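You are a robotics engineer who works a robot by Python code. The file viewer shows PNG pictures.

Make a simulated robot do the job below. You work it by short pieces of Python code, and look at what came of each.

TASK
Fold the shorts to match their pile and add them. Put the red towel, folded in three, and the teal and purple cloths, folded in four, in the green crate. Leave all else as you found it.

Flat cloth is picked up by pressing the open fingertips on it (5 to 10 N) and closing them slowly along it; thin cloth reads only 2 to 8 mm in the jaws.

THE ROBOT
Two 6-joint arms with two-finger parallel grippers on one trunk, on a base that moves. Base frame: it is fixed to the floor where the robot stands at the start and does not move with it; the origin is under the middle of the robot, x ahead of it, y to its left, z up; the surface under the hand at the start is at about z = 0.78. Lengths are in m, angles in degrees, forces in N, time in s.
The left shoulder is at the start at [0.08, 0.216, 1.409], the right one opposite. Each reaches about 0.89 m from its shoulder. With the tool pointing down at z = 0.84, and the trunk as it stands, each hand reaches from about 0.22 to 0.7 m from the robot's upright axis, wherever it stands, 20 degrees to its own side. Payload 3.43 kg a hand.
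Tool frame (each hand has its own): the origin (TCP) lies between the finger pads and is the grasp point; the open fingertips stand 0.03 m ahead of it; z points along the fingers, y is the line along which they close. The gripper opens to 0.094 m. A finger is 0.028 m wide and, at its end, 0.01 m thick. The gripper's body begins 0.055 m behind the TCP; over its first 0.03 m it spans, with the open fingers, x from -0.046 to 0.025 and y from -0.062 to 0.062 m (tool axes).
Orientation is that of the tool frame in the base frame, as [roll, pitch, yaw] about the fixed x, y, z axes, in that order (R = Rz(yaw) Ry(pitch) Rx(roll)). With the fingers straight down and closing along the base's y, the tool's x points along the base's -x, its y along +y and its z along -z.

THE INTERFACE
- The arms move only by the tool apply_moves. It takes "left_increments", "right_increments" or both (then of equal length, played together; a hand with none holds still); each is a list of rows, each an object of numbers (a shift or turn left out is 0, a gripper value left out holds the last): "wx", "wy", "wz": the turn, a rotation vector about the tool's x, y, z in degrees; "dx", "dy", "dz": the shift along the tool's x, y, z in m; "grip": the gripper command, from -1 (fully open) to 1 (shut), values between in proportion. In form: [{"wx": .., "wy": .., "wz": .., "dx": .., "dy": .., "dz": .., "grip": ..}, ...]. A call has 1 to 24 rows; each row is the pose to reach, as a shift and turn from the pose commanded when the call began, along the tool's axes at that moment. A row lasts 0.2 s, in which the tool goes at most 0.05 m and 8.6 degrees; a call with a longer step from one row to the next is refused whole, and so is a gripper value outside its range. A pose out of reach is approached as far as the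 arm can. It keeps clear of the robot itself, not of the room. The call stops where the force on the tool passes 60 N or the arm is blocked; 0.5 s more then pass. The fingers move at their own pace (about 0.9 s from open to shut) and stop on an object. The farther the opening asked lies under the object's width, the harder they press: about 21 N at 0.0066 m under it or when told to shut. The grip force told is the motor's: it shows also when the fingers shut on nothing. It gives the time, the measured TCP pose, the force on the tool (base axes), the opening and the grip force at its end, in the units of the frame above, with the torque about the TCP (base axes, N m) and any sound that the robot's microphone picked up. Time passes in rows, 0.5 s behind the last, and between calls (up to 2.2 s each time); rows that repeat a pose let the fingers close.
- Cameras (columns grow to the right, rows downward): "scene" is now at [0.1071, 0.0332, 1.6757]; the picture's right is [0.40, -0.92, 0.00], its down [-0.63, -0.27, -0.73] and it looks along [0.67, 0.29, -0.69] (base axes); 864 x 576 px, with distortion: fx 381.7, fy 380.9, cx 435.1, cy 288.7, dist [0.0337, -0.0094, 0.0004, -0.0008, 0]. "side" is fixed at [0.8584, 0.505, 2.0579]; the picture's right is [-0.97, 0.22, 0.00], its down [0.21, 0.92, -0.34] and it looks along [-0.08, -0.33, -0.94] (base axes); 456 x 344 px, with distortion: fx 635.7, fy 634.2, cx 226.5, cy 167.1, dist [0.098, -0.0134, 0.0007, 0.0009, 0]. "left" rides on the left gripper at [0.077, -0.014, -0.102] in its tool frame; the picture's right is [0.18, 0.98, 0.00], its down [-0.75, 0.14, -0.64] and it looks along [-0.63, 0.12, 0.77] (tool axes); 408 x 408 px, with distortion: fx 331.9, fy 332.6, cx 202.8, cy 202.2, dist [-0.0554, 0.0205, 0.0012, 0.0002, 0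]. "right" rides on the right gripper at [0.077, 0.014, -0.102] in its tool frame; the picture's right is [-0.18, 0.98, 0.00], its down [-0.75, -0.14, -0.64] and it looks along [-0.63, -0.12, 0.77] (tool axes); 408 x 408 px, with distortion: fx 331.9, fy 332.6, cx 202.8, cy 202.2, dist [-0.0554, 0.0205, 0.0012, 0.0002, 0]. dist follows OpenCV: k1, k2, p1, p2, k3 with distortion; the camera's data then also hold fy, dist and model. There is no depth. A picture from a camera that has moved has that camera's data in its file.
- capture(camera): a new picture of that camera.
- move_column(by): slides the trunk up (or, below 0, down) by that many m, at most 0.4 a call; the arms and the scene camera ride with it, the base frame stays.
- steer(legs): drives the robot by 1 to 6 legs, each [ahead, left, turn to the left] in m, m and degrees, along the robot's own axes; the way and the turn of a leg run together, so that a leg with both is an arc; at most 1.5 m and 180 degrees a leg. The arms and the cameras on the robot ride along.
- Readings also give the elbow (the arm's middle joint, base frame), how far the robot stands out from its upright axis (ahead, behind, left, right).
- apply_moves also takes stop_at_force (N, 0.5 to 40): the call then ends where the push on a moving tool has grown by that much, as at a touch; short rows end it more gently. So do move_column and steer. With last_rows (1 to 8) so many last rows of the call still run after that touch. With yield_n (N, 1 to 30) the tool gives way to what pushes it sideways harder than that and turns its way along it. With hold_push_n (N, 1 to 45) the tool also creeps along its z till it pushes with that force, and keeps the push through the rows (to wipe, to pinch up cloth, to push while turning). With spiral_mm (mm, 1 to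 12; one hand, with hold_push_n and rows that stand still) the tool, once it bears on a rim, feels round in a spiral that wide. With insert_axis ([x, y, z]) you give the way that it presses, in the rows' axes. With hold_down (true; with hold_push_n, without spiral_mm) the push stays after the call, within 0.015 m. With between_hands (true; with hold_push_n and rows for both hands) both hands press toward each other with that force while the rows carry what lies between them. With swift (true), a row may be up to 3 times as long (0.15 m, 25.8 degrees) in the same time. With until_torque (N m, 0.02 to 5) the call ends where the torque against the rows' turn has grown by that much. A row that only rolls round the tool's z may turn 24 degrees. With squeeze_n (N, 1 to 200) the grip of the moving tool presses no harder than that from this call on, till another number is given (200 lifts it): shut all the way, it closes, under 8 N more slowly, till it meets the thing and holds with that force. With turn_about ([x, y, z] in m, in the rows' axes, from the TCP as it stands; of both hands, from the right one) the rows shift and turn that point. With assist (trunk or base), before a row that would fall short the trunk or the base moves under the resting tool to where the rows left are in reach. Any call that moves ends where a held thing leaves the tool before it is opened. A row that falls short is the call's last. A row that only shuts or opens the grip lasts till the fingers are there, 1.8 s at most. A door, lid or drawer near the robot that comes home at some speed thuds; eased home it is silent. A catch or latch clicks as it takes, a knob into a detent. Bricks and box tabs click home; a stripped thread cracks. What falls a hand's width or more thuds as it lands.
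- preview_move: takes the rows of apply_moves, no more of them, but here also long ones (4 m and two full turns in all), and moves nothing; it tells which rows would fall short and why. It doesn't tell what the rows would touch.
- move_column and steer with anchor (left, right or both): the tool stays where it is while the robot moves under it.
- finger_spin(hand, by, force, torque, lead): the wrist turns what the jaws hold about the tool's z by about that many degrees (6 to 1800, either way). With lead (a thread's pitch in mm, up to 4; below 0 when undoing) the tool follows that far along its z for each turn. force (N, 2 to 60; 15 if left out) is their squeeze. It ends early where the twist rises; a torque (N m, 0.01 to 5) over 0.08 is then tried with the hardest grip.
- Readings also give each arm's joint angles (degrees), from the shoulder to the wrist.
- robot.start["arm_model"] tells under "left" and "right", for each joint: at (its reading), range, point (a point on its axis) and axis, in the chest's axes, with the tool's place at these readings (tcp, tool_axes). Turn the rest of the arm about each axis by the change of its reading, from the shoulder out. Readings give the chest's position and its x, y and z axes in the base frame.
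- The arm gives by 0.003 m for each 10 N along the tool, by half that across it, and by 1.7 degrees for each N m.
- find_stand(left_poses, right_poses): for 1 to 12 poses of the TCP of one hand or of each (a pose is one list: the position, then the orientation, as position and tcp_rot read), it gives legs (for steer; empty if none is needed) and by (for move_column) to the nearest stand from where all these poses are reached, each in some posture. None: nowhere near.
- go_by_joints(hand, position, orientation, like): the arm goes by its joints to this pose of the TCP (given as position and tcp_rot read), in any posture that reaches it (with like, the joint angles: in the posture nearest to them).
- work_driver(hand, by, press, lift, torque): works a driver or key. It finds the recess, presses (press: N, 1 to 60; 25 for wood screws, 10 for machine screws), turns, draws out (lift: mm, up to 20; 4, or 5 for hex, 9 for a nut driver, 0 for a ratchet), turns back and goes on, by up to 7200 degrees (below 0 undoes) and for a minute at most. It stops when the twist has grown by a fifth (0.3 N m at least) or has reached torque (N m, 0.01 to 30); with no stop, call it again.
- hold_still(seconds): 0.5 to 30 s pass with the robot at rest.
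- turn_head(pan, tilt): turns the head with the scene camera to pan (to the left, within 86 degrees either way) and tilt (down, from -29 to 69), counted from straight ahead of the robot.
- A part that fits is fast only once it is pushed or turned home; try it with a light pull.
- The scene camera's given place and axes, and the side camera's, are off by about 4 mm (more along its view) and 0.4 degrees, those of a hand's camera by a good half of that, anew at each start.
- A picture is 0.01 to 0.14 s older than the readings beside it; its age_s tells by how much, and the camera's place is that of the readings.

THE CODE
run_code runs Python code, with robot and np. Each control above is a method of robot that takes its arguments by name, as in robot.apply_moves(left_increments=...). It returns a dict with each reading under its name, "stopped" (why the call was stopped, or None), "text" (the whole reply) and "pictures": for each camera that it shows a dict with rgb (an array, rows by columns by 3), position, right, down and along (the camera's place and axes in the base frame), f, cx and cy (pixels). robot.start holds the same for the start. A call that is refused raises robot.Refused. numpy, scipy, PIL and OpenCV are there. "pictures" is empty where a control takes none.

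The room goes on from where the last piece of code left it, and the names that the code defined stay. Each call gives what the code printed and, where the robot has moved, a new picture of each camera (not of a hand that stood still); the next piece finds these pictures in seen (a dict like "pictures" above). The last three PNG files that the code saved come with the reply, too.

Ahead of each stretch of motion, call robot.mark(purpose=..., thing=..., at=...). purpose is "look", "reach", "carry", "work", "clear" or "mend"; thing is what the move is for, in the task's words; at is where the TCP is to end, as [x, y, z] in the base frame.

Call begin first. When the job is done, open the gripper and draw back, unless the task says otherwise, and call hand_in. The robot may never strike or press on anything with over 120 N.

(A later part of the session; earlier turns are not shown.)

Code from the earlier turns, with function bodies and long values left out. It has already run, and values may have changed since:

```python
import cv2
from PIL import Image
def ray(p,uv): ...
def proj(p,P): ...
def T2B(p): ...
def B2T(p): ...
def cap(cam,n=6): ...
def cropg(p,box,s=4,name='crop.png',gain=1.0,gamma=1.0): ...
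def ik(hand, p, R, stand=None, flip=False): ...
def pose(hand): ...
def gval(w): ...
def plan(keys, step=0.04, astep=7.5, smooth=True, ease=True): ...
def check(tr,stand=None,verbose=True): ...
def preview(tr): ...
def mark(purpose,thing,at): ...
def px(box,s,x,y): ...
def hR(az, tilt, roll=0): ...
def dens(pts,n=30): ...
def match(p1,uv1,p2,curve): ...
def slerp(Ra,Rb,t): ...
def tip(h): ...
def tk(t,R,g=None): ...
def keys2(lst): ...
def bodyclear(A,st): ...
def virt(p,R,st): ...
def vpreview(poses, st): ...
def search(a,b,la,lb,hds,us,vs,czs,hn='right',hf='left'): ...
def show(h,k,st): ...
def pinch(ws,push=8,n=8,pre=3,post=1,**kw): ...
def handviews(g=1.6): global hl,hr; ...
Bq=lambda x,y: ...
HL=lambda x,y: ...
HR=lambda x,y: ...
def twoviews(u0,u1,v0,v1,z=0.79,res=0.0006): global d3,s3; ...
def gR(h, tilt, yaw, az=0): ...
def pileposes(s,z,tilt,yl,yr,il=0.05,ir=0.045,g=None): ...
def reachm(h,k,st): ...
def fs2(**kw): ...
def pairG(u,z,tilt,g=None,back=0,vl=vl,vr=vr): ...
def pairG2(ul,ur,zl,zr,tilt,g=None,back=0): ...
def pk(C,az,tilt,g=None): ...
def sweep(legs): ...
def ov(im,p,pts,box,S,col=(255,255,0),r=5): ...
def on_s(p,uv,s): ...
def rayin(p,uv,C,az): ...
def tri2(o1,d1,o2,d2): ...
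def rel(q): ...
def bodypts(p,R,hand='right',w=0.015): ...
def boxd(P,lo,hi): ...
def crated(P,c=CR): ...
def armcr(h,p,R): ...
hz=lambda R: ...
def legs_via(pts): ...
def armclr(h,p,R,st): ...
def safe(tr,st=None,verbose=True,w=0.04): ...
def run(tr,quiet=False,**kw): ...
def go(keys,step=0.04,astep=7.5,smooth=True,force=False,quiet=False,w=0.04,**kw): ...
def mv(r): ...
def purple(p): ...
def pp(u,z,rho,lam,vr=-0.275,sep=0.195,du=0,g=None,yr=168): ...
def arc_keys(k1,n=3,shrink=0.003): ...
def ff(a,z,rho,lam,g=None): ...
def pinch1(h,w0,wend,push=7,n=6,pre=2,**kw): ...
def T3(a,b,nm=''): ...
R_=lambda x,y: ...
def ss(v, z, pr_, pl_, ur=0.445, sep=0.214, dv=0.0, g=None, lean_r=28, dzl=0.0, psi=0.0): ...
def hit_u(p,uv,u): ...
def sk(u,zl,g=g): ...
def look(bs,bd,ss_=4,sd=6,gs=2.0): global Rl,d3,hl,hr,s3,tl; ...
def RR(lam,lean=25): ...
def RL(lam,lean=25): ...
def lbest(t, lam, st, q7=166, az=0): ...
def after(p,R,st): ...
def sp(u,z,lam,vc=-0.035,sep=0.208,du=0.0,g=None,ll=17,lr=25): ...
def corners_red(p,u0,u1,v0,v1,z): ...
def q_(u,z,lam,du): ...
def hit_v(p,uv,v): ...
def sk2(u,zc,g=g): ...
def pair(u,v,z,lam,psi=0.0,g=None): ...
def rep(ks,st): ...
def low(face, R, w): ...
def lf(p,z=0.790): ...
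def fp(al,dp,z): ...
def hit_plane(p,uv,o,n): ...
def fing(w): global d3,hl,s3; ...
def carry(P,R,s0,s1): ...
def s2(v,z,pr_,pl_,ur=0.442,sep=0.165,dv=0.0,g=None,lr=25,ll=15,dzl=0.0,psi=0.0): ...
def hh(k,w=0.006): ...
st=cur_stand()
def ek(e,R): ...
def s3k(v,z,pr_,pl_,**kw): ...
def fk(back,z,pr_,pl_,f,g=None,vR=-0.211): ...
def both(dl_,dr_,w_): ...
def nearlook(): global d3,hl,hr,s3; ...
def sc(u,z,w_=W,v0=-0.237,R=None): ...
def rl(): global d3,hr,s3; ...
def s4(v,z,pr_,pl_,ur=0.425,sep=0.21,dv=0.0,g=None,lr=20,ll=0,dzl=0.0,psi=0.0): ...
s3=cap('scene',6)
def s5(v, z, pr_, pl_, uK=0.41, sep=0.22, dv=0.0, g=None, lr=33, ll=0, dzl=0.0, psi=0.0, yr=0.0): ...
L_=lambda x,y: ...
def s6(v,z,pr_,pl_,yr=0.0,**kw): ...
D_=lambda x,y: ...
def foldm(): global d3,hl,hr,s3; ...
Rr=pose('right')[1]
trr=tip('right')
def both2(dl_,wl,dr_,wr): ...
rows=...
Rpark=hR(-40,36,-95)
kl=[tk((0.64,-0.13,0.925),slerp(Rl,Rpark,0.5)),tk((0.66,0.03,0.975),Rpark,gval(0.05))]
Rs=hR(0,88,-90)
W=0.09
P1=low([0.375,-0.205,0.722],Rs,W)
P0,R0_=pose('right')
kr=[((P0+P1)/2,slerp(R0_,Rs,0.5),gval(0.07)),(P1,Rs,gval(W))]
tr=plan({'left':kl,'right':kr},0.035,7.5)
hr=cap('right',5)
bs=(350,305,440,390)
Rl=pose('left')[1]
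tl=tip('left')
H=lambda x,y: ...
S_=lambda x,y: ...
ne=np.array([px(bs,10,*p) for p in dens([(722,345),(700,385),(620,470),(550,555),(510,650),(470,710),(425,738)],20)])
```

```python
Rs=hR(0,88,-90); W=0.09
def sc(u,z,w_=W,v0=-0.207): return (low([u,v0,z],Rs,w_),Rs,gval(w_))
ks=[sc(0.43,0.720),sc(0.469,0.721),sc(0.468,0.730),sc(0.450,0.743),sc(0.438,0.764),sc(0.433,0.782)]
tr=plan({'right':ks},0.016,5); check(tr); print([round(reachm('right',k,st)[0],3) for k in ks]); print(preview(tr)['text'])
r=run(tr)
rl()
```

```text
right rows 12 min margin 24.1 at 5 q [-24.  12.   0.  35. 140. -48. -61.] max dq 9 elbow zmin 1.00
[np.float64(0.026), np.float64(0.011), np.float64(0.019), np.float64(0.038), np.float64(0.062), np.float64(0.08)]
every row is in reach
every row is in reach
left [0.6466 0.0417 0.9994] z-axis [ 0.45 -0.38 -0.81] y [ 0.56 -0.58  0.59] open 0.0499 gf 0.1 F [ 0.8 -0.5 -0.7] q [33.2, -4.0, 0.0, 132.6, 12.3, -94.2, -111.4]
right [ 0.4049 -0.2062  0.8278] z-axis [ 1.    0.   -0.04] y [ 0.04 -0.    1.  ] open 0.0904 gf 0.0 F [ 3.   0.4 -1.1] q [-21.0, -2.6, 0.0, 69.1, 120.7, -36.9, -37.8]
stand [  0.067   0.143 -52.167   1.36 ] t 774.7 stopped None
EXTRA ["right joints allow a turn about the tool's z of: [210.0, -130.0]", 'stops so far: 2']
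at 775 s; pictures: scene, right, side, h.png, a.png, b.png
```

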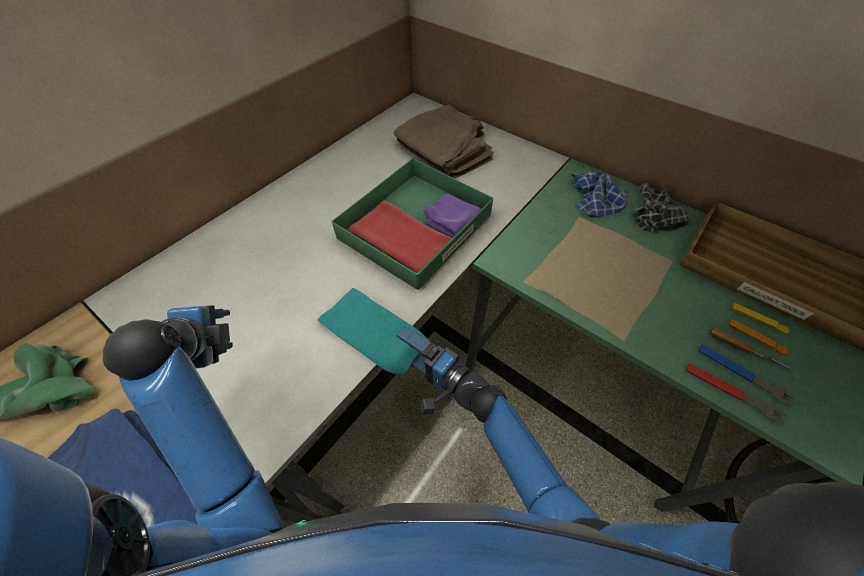

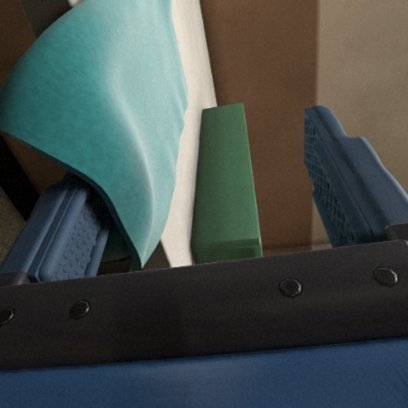

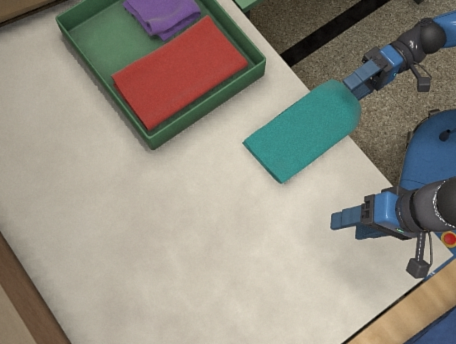

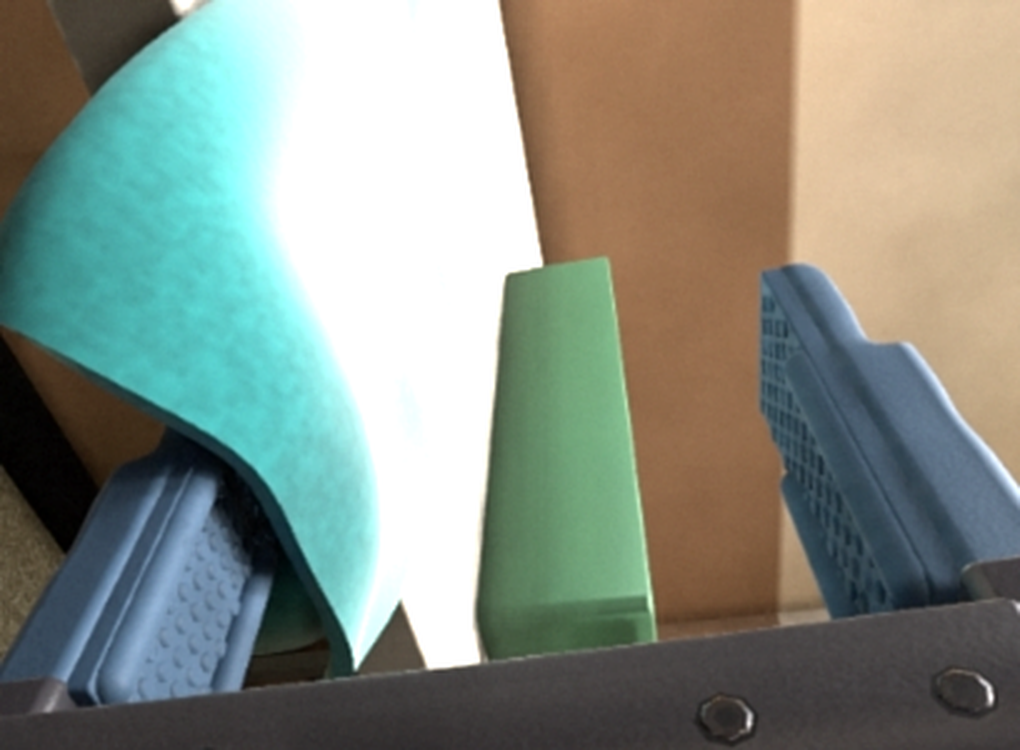

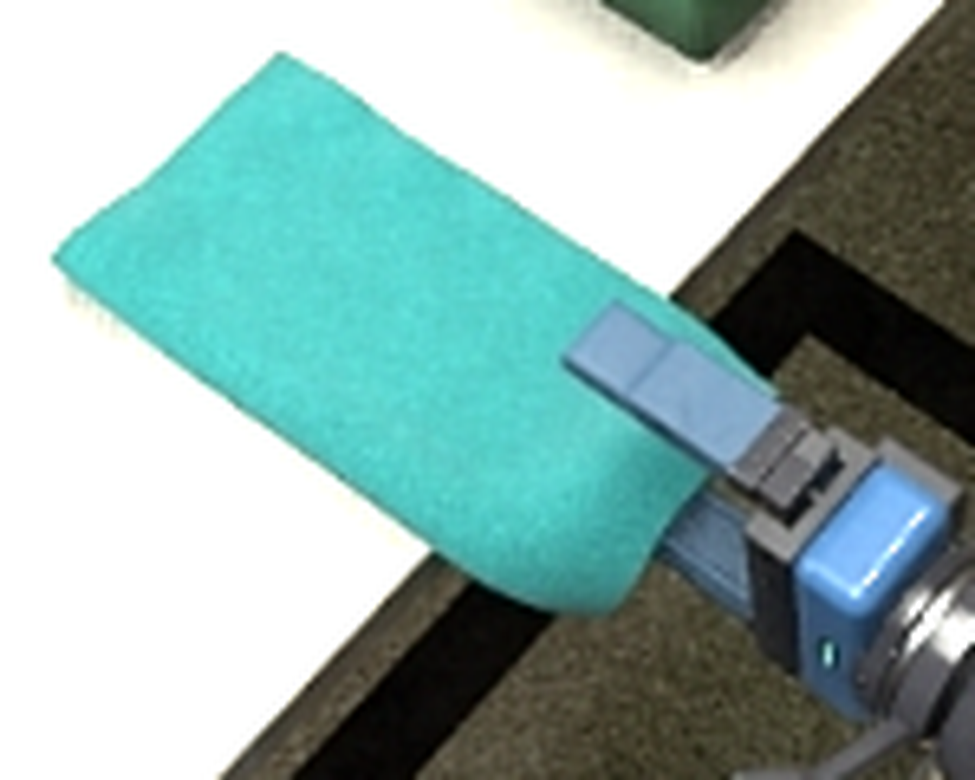

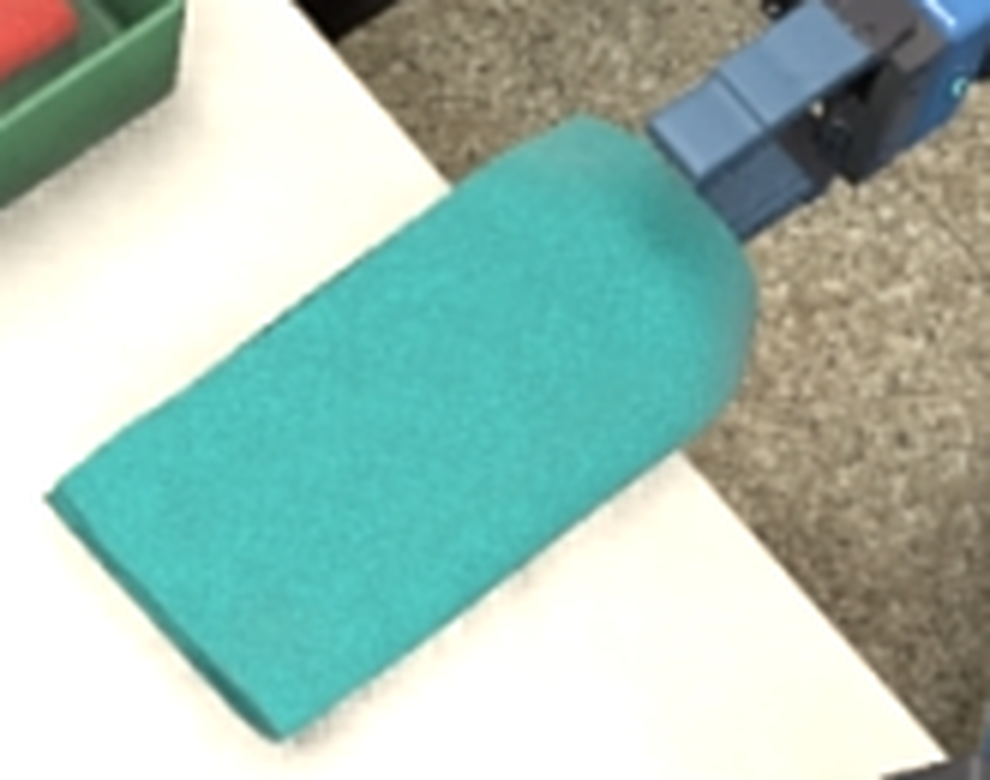

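```python
hr=cap('right',14); P0,R0_=pose('right')
box=(30,140,170,290)
im=np.array(cropg(hr,box,6.5,None,3.0,0.8))
for d in (0,0.01,0.02,0.03):
    q=[T2B(P0+R0_@np.array([x,-0.045,0.03-d])) for x in (-.014,.014)]
    uv=((proj(hr,q)+0.5-np.array(box[:2]))*6.5).round().astype(int)
    for a in uv: cv2.circle(im,tuple(int(x) for x in a),3,(255,0,0),-1)
Image.fromarray(im).save('h.png')
```

```text
at 775 s; pictures: h.png
```

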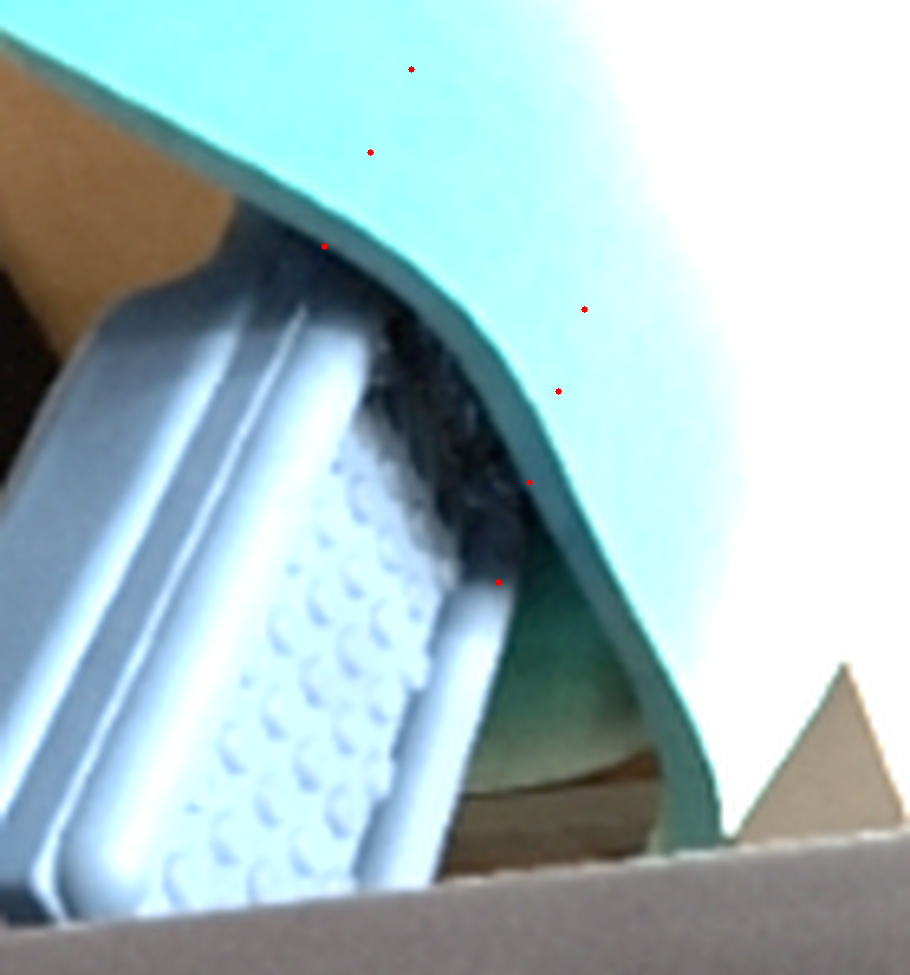

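```python
rows=[sc(0.433,0.782+dz,w_=max(w_,0.005))[:2]+(gval(w_),) for w_,dz in [(0.072,0.002),(0.054,0.003),(0.036,0.004),(0.02,0.005),(0.008,0.005),(0.0,0.005),(0.0,0.005)]]
r=run({'right':rows})
rl(); cropg(hr,(60,20,340,280),3.5,'h.png',2.0)
```

```text
left [0.6465 0.0417 0.9995] z-axis [ 0.45 -0.38 -0.81] y [ 0.56 -0.58  0.59] open 0.0499 gf 0.0 F [ 0.7 -0.5 -0.6] q [33.2, -4.0, 0.0, 132.6, 12.3, -94.2, -111.4]
right [ 0.4034 -0.2076  0.7905] z-axis [ 1.    0.   -0.03] y [0.03 0.01 1.  ] open 0.0079 gf 17.6 F [ 1.1 -0.  -2.4] q [-20.6, 1.9, 0.0, 55.4, 129.5, -43.1, -49.8]
stand [  0.067   0.143 -52.167   1.36 ] t 776.5 stopped None
EXTRA ["right joints allow a turn about the tool's z of: [220.0, -120.0]", 'stops so far: 2']
at 777 s; pictures: scene, right, side, a.png, b.png, h.png
```

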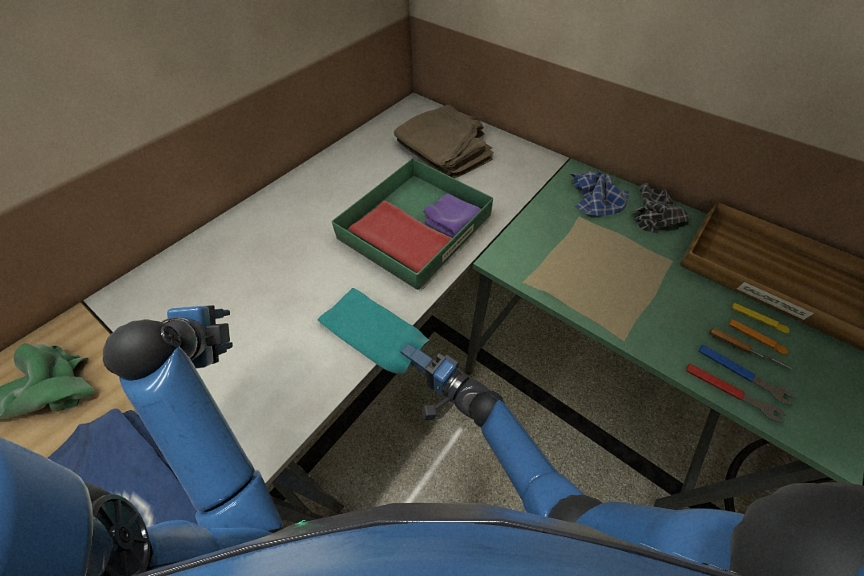

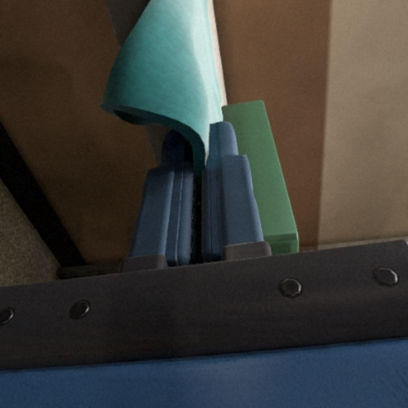

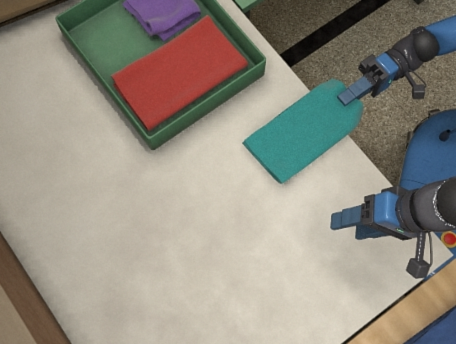

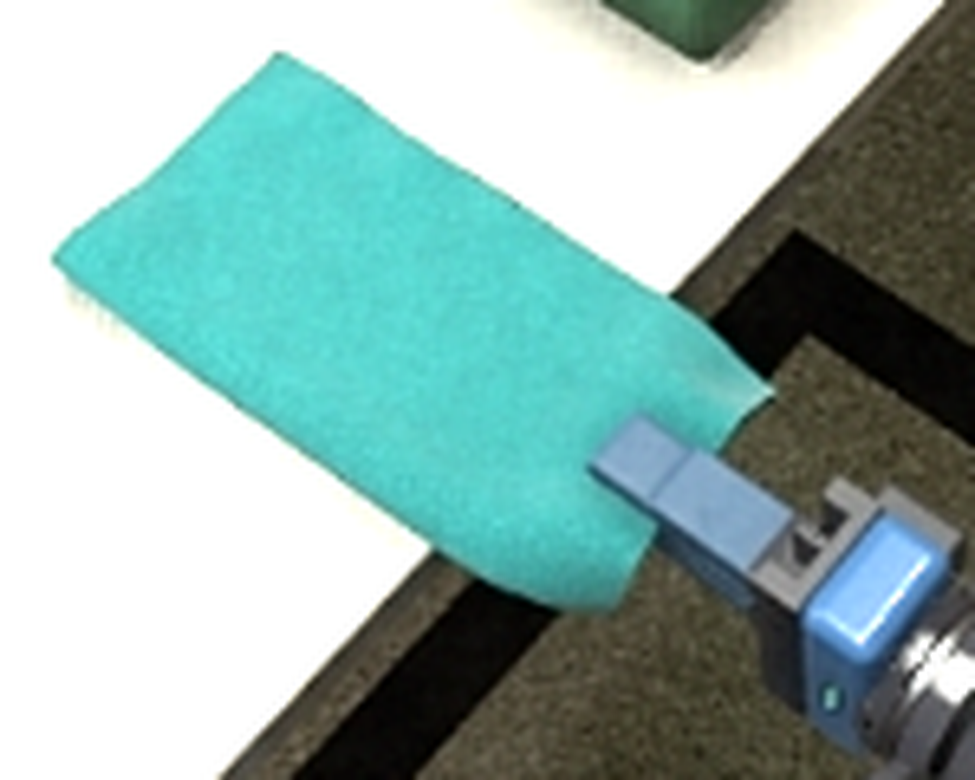

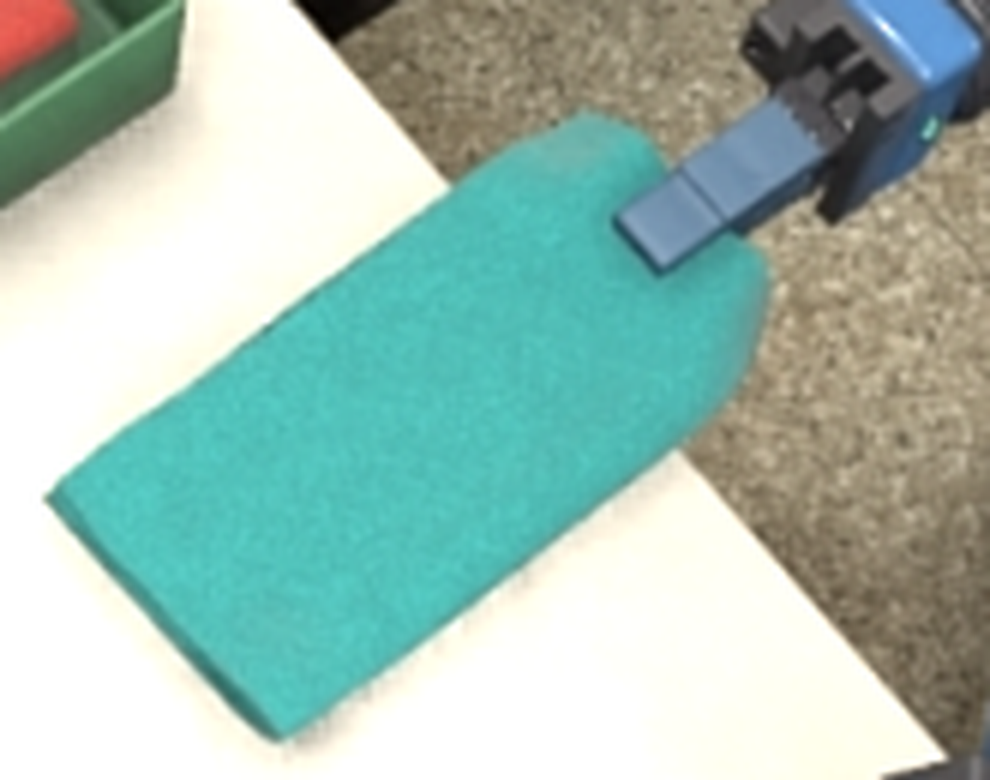

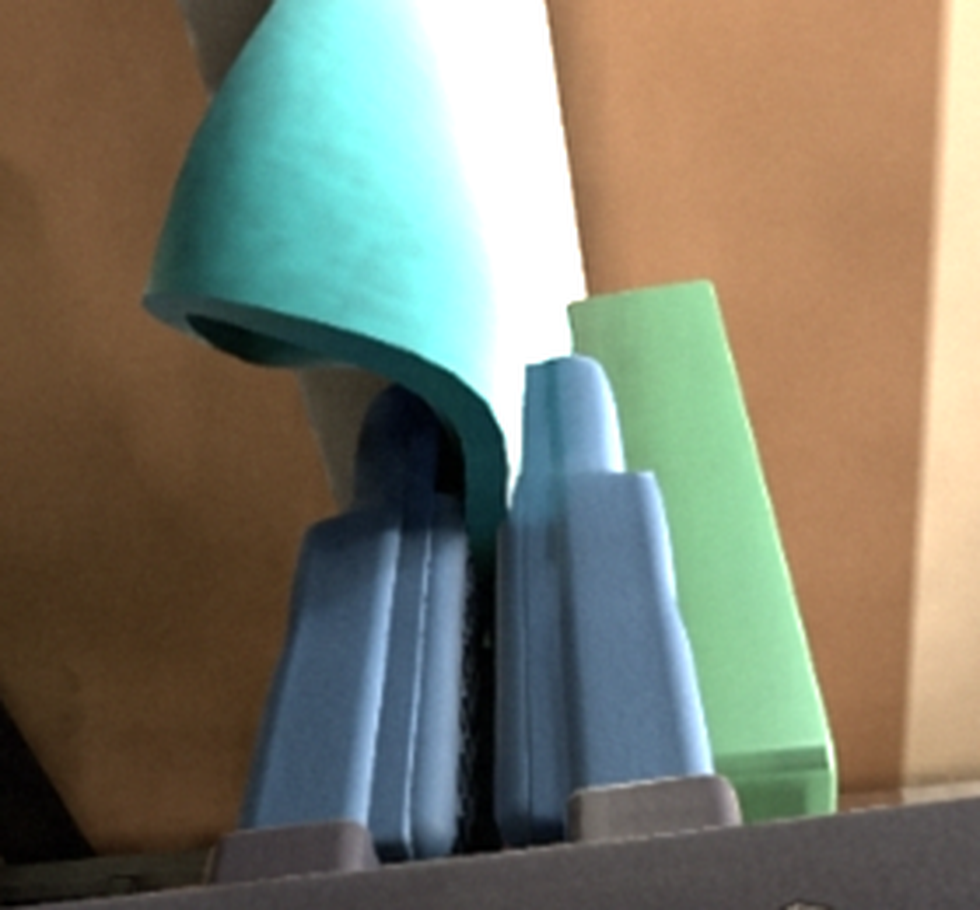

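```python
rr=robot.capture(camera='right'); print([k for k in rr if k!='pictures'], rr.get('right_opening'), rr.get('right_grip_force'))
hr=cap('right',16); P0,R0_=pose('right')
box=(95,70,245,200)
im=np.array(cropg(hr,box,7,None,3.2,0.75))
for d in (0,0.01,0.02,0.03):
    q=[T2B(P0+R0_@np.array([0.014,-0.003,0.03-d]))]
    uv=((proj(hr,q)+0.5-np.array(box[:2]))*7).round().astype(int)
    for a in uv: cv2.circle(im,tuple(int(x) for x in a),3,(255,0,0),-1)
Image.fromarray(im).save('h.png')
hl=cap('left',5); cropg(hl,(100,130,260,260),6,'a.png',2.0)
```

```text
['stopped', 'text', 'taken'] None None
at 777 s; pictures: h.png, a.png
```

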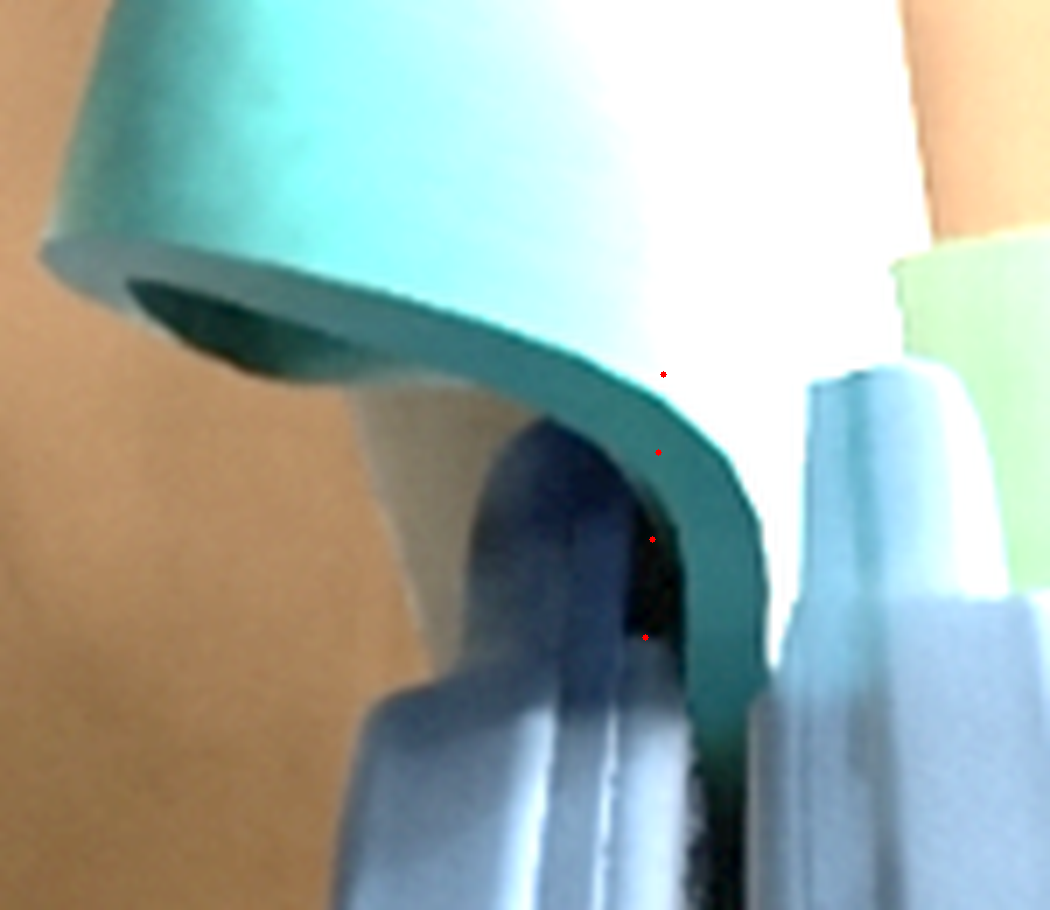

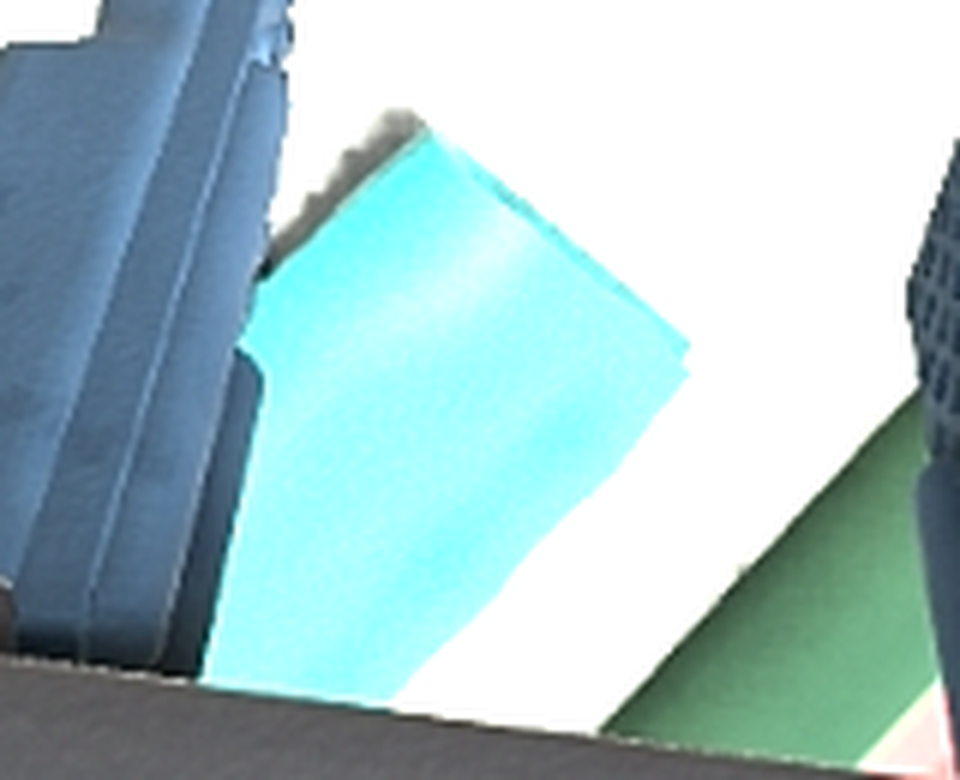

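```python
ims=[robot.capture(camera='right')['pictures']['right']['rgb'].astype(float) for i in range(30)]
A=np.mean(ims,0)
sub=A[115:185,165:210]
im=np.clip((sub/45.)**0.7,0,1)*255
Image.fromarray(im.astype('u1')).resize((45*15,70*15),Image.LANCZOS).save('h.png')
for y in range(134,168,4): print(y,[tuple(A[y,x].round().astype(int)) for x in (183,186,189,192)])
for p in [(130,320),(220,365),(300,382),(400,378),(470,385)]:
    uv=px((95,70),7,*p)
    c=B2T(hr['position']); d=B2T(hr['position']+ray(hr,uv)[0])-c
    print(p,[(c+d*(u-c[0])/d[0]).round(3).tolist() for u in (0.405,0.415,0.425)])
print(tip('right'))
```

```text
134 [(np.int64(12), np.int64(27), np.int64(28)), (np.int64(9), np.int64(28), np.int64(28)), (np.int64(10), np.int64(28), np.int64(29)), (np.int64(8), np.int64(26), np.int64(28))]
138 [(np.int64(0), np.int64(3), np.int64(7)), (np.int64(6), np.int64(18), np.int64(19)), (np.int64(10), np.int64(28), np.int64(28)), (np.int64(9), np.int64(27), np.int64(28))]
142 [(np.int64(2), np.int64(4), np.int64(9)), (np.int64(1), np.int64(3), np.int64(4)), (np.int64(3), np.int64(12), np.int64(12)), (np.int64(10), np.int64(27), np.int64(28))]
146 [(np.int64(4), np.int64(7), np.int64(13)), (np.int64(1), np.int64(1), np.int64(2)), (np.int64(3), np.int64(6), np.int64(5)), (np.int64(12), np.int64(26), np.int64(27))]
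150 [(np.int64(4), np.int64(8), np.int64(15)), (np.int64(0), np.int64(1), np.int64(2)), (np.int64(0), np.int64(1), np.int64(1)), (np.int64(3), np.int64(12), np.int64(14))]
154 [(np.int64(4), np.int64(8), np.int64(14)), (np.int64(0), np.int64(1), np.int64(2)), (np.int64(0), np.int64(1), np.int64(1)), (np.int64(0), np.int64(7), np.int64(8))]
158 [(np.int64(5), np.int64(9), np.int64(16)), (np.int64(1), np.int64(1), np.int64(1)), (np.int64(0), np.int64(1), np.int64(1)), (np.int64(0), np.int64(5), np.int64(6))]
162 [(np.int64(8), np.int64(13), np.int64(21)), (np.int64(8), np.int64(12), np.int64(17)), (np.int64(7), np.int64(10), np.int64(12)), (np.int64(1), np.int64(7), np.int64(8))]
166 [(np.int64(7), np.int64(12), np.int64(19)), (np.int64(7), np.int64(13), np.int64(18)), (np.int64(7), np.int64(11), np.int64(15)), (np.int64(2), np.int64(9), np.int64(12))]
(130, 320) [[0.405, -0.173, 0.766], [0.415, -0.177, 0.762], [0.425, -0.181, 0.758]]
(220, 365) [[0.405, -0.176, 0.77], [0.415, -0.18, 0.766], [0.425, -0.185, 0.762]]
(300, 382) [[0.405, -0.177, 0.773], [0.415, -0.182, 0.77], [0.425, -0.186, 0.767]]
(400, 378) [[0.405, -0.178, 0.778], [0.415, -0.183, 0.775], [0.425, -0.187, 0.773]]
(470, 385) [[0.405, -0.179, 0.782], [0.415, -0.184, 0.779], [0.425, -0.188, 0.777]]
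[ 0.43338396 -0.20753632  0.78961002]
at 777 s; pictures: h.png
```

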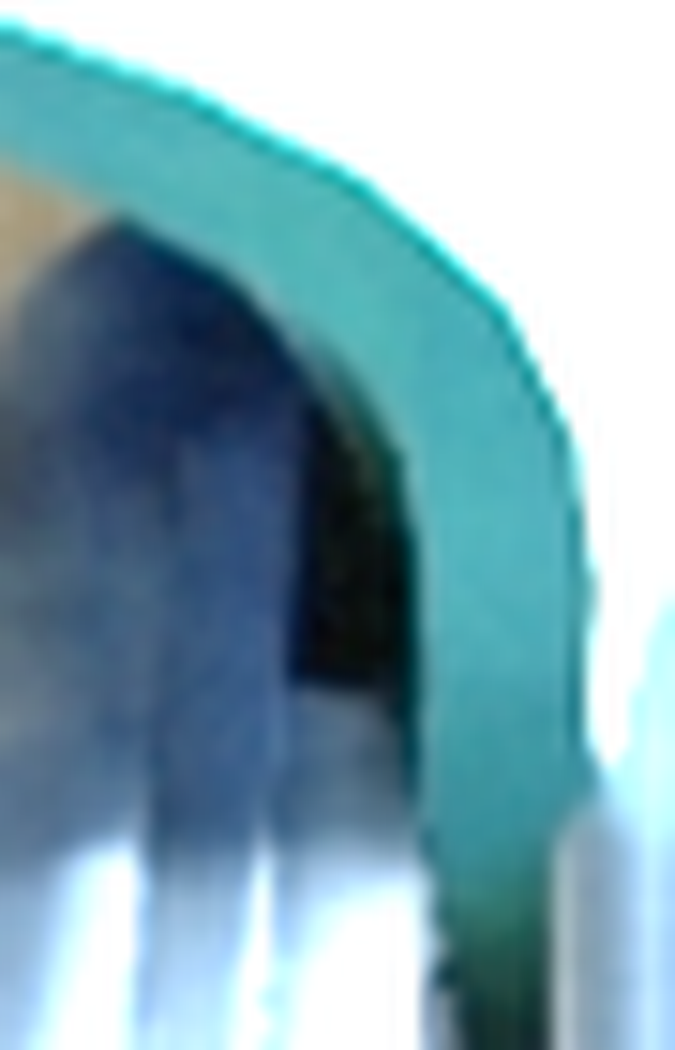

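```python
ks=[tk((0.440,-0.207,0.83),hR(0,82,-90)),tk((0.47,-0.206,0.90),hR(0,70,-90))]
mark('carry','teal cloth, folded once, to the crate',tk((0.53,-0.25,1.10),hR(0,60,-90))[0])
r=go({'right':ks},0.02,6,w=0.008)
rl(); cropg(hr,(0,0,340,280),3,'h.png',2.0)
```

```text
left [0.6465 0.0417 0.9994] z-axis [ 0.45 -0.38 -0.81] y [ 0.56 -0.58  0.59] open 0.0499 gf 0.0 F [ 0.7 -1.7 -0.9] q [33.2, -4.0, 0.0, 132.6, 12.3, -94.2, -111.4]
right [ 0.4423 -0.206   0.9102] z-axis [ 0.94  0.   -0.34] y [0.34 0.   0.94] open 0.0077 gf 17.3 F [ 2.3 -2.3 -1.3] q [-25.3, -2.5, 0.0, 96.3, 47.3, -35.7, 38.8]
stand [  0.067   0.143 -52.169   1.36 ] t 778.3 stopped None
EXTRA ["right joints allow a turn about the tool's z of: [130.0, -210.0]", 'stops so far: 2']
at 779 s; pictures: scene, right, side, a.png, b.png, h.png
```

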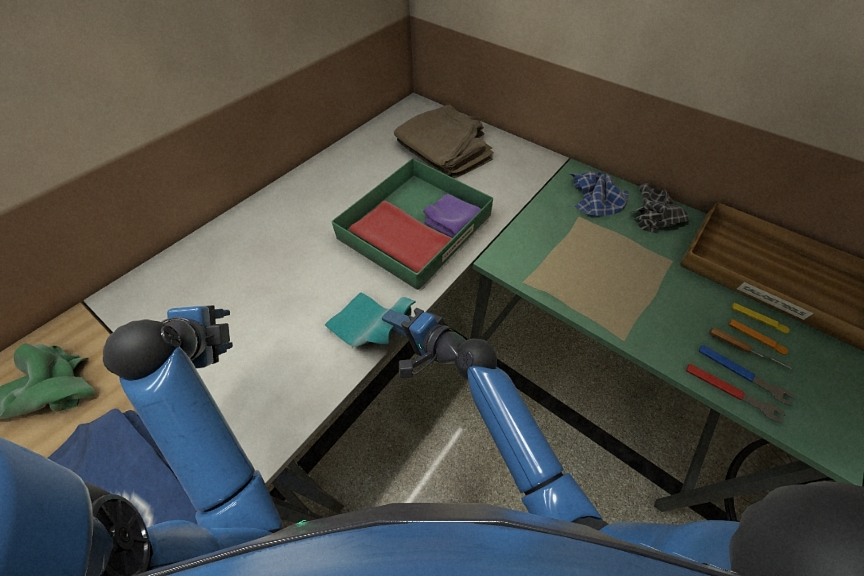

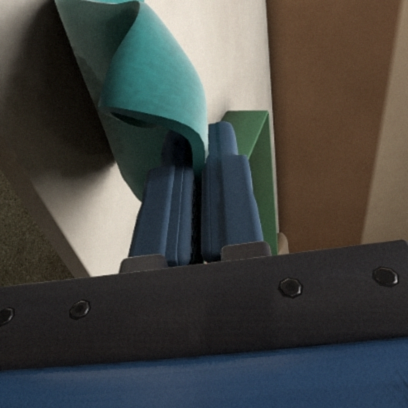

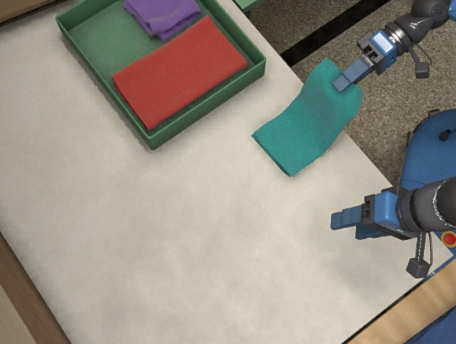

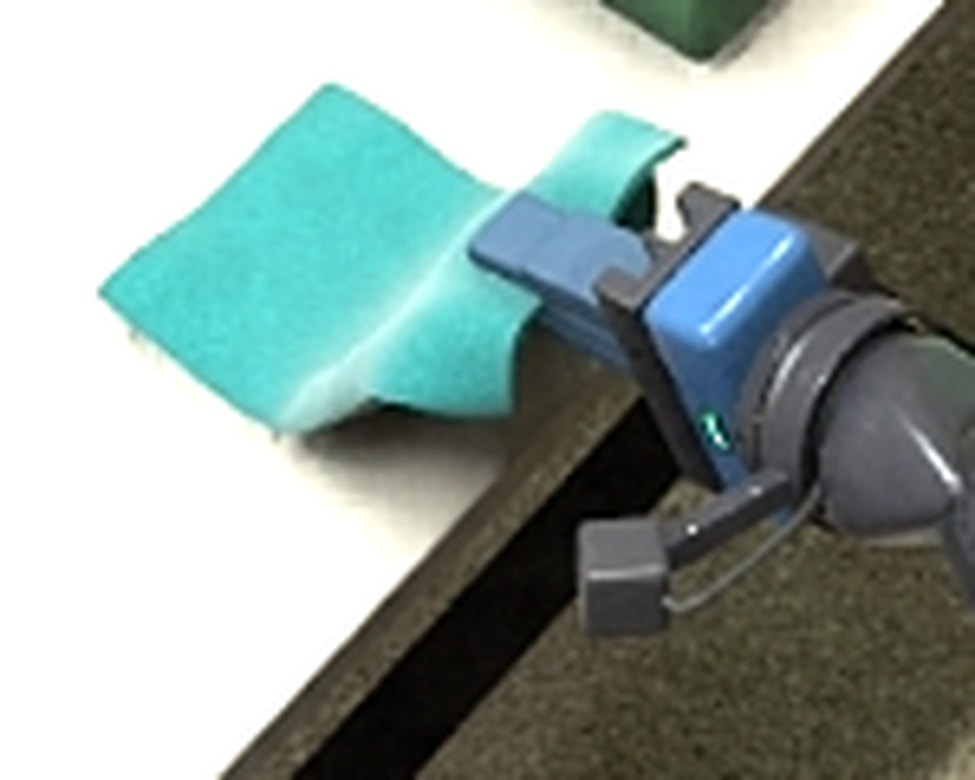

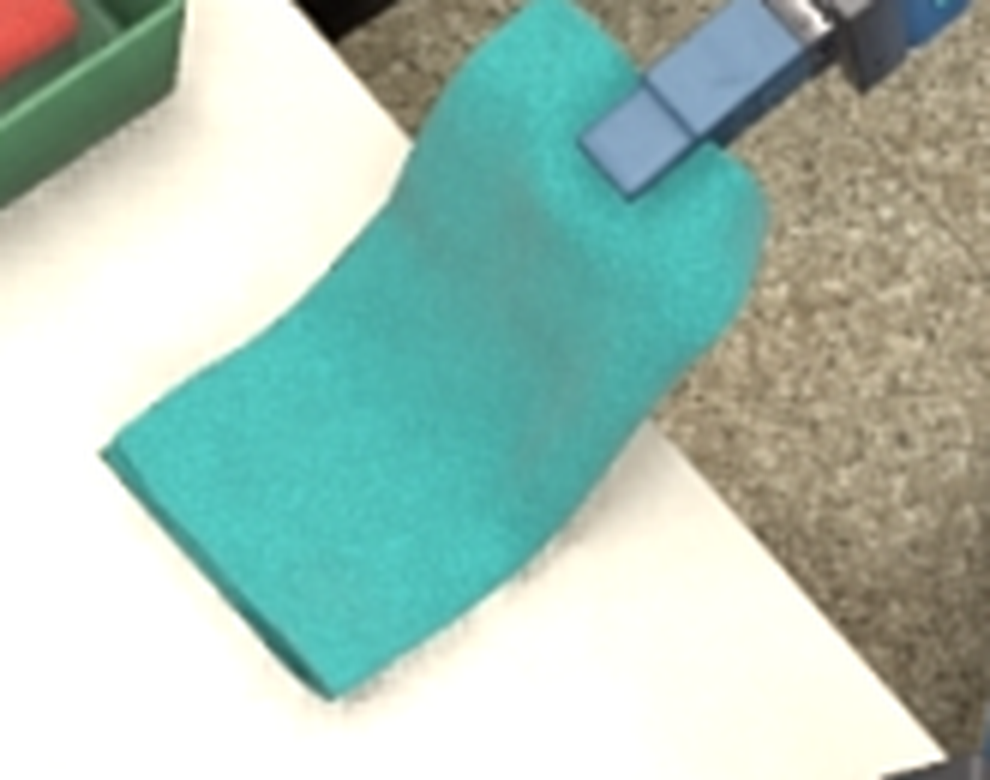

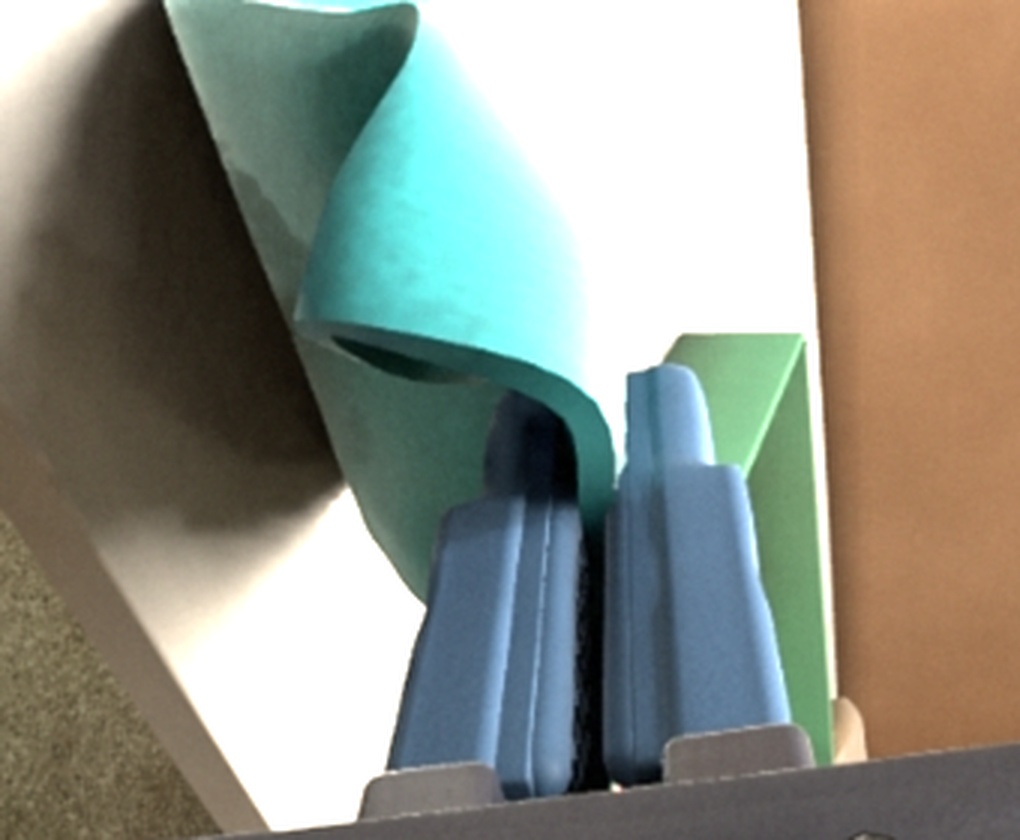

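```python
ks=[tk((0.515,-0.206,0.97),hR(0,60,-90)),tk((0.555,-0.21,1.04),hR(0,52,-90)),tk((0.555,-0.235,1.10),hR(0,50,-90))]
for k in ks: print(ik('right',*k[:2])[0].round(0),np.round(reachm('right',k,st)[:2],3))
r=go({'right':ks},0.025,6,w=0.008)
for i in range(6): robot.capture(camera='side')
look((290,170,470,370),(220,0,400,170),4.8,5)
```

```text
[-29.   8.   0. 103.  24. -56.  64.] [ 0.201 43.724]
[-32.  22.   0. 102.  17. -75.  73.] [ 0.197 40.525]
[-29.  29.   0. 104.  17. -86.  73.] [ 0.204 29.539]
left [0.6466 0.0417 0.9994] z-axis [ 0.45 -0.38 -0.81] y [ 0.56 -0.58  0.59] open 0.0499 gf 0.0 F [ 0.6 -1.8 -0.9] q [33.2, -4.0, 0.0, 132.6, 12.3, -94.2, -111.4]
right [ 0.5324 -0.2351  1.1192] z-axis [ 0.76 -0.   -0.64] y [ 0.64 -0.    0.76] open 0.0077 gf 16.3 F [ 0.4 -1.1 -0.8] q [-29.2, 29.1, 0.0, 103.9, 17.2, -85.6, 73.6]
stand [  0.067   0.142 -52.167   1.36 ] t 781.0 stopped None
EXTRA ["right joints allow a turn about the tool's z of: [90.0, -240.0]", 'stops so far: 2']
at 784 s; pictures: scene, right, side, a.png, b.png, h.png
```

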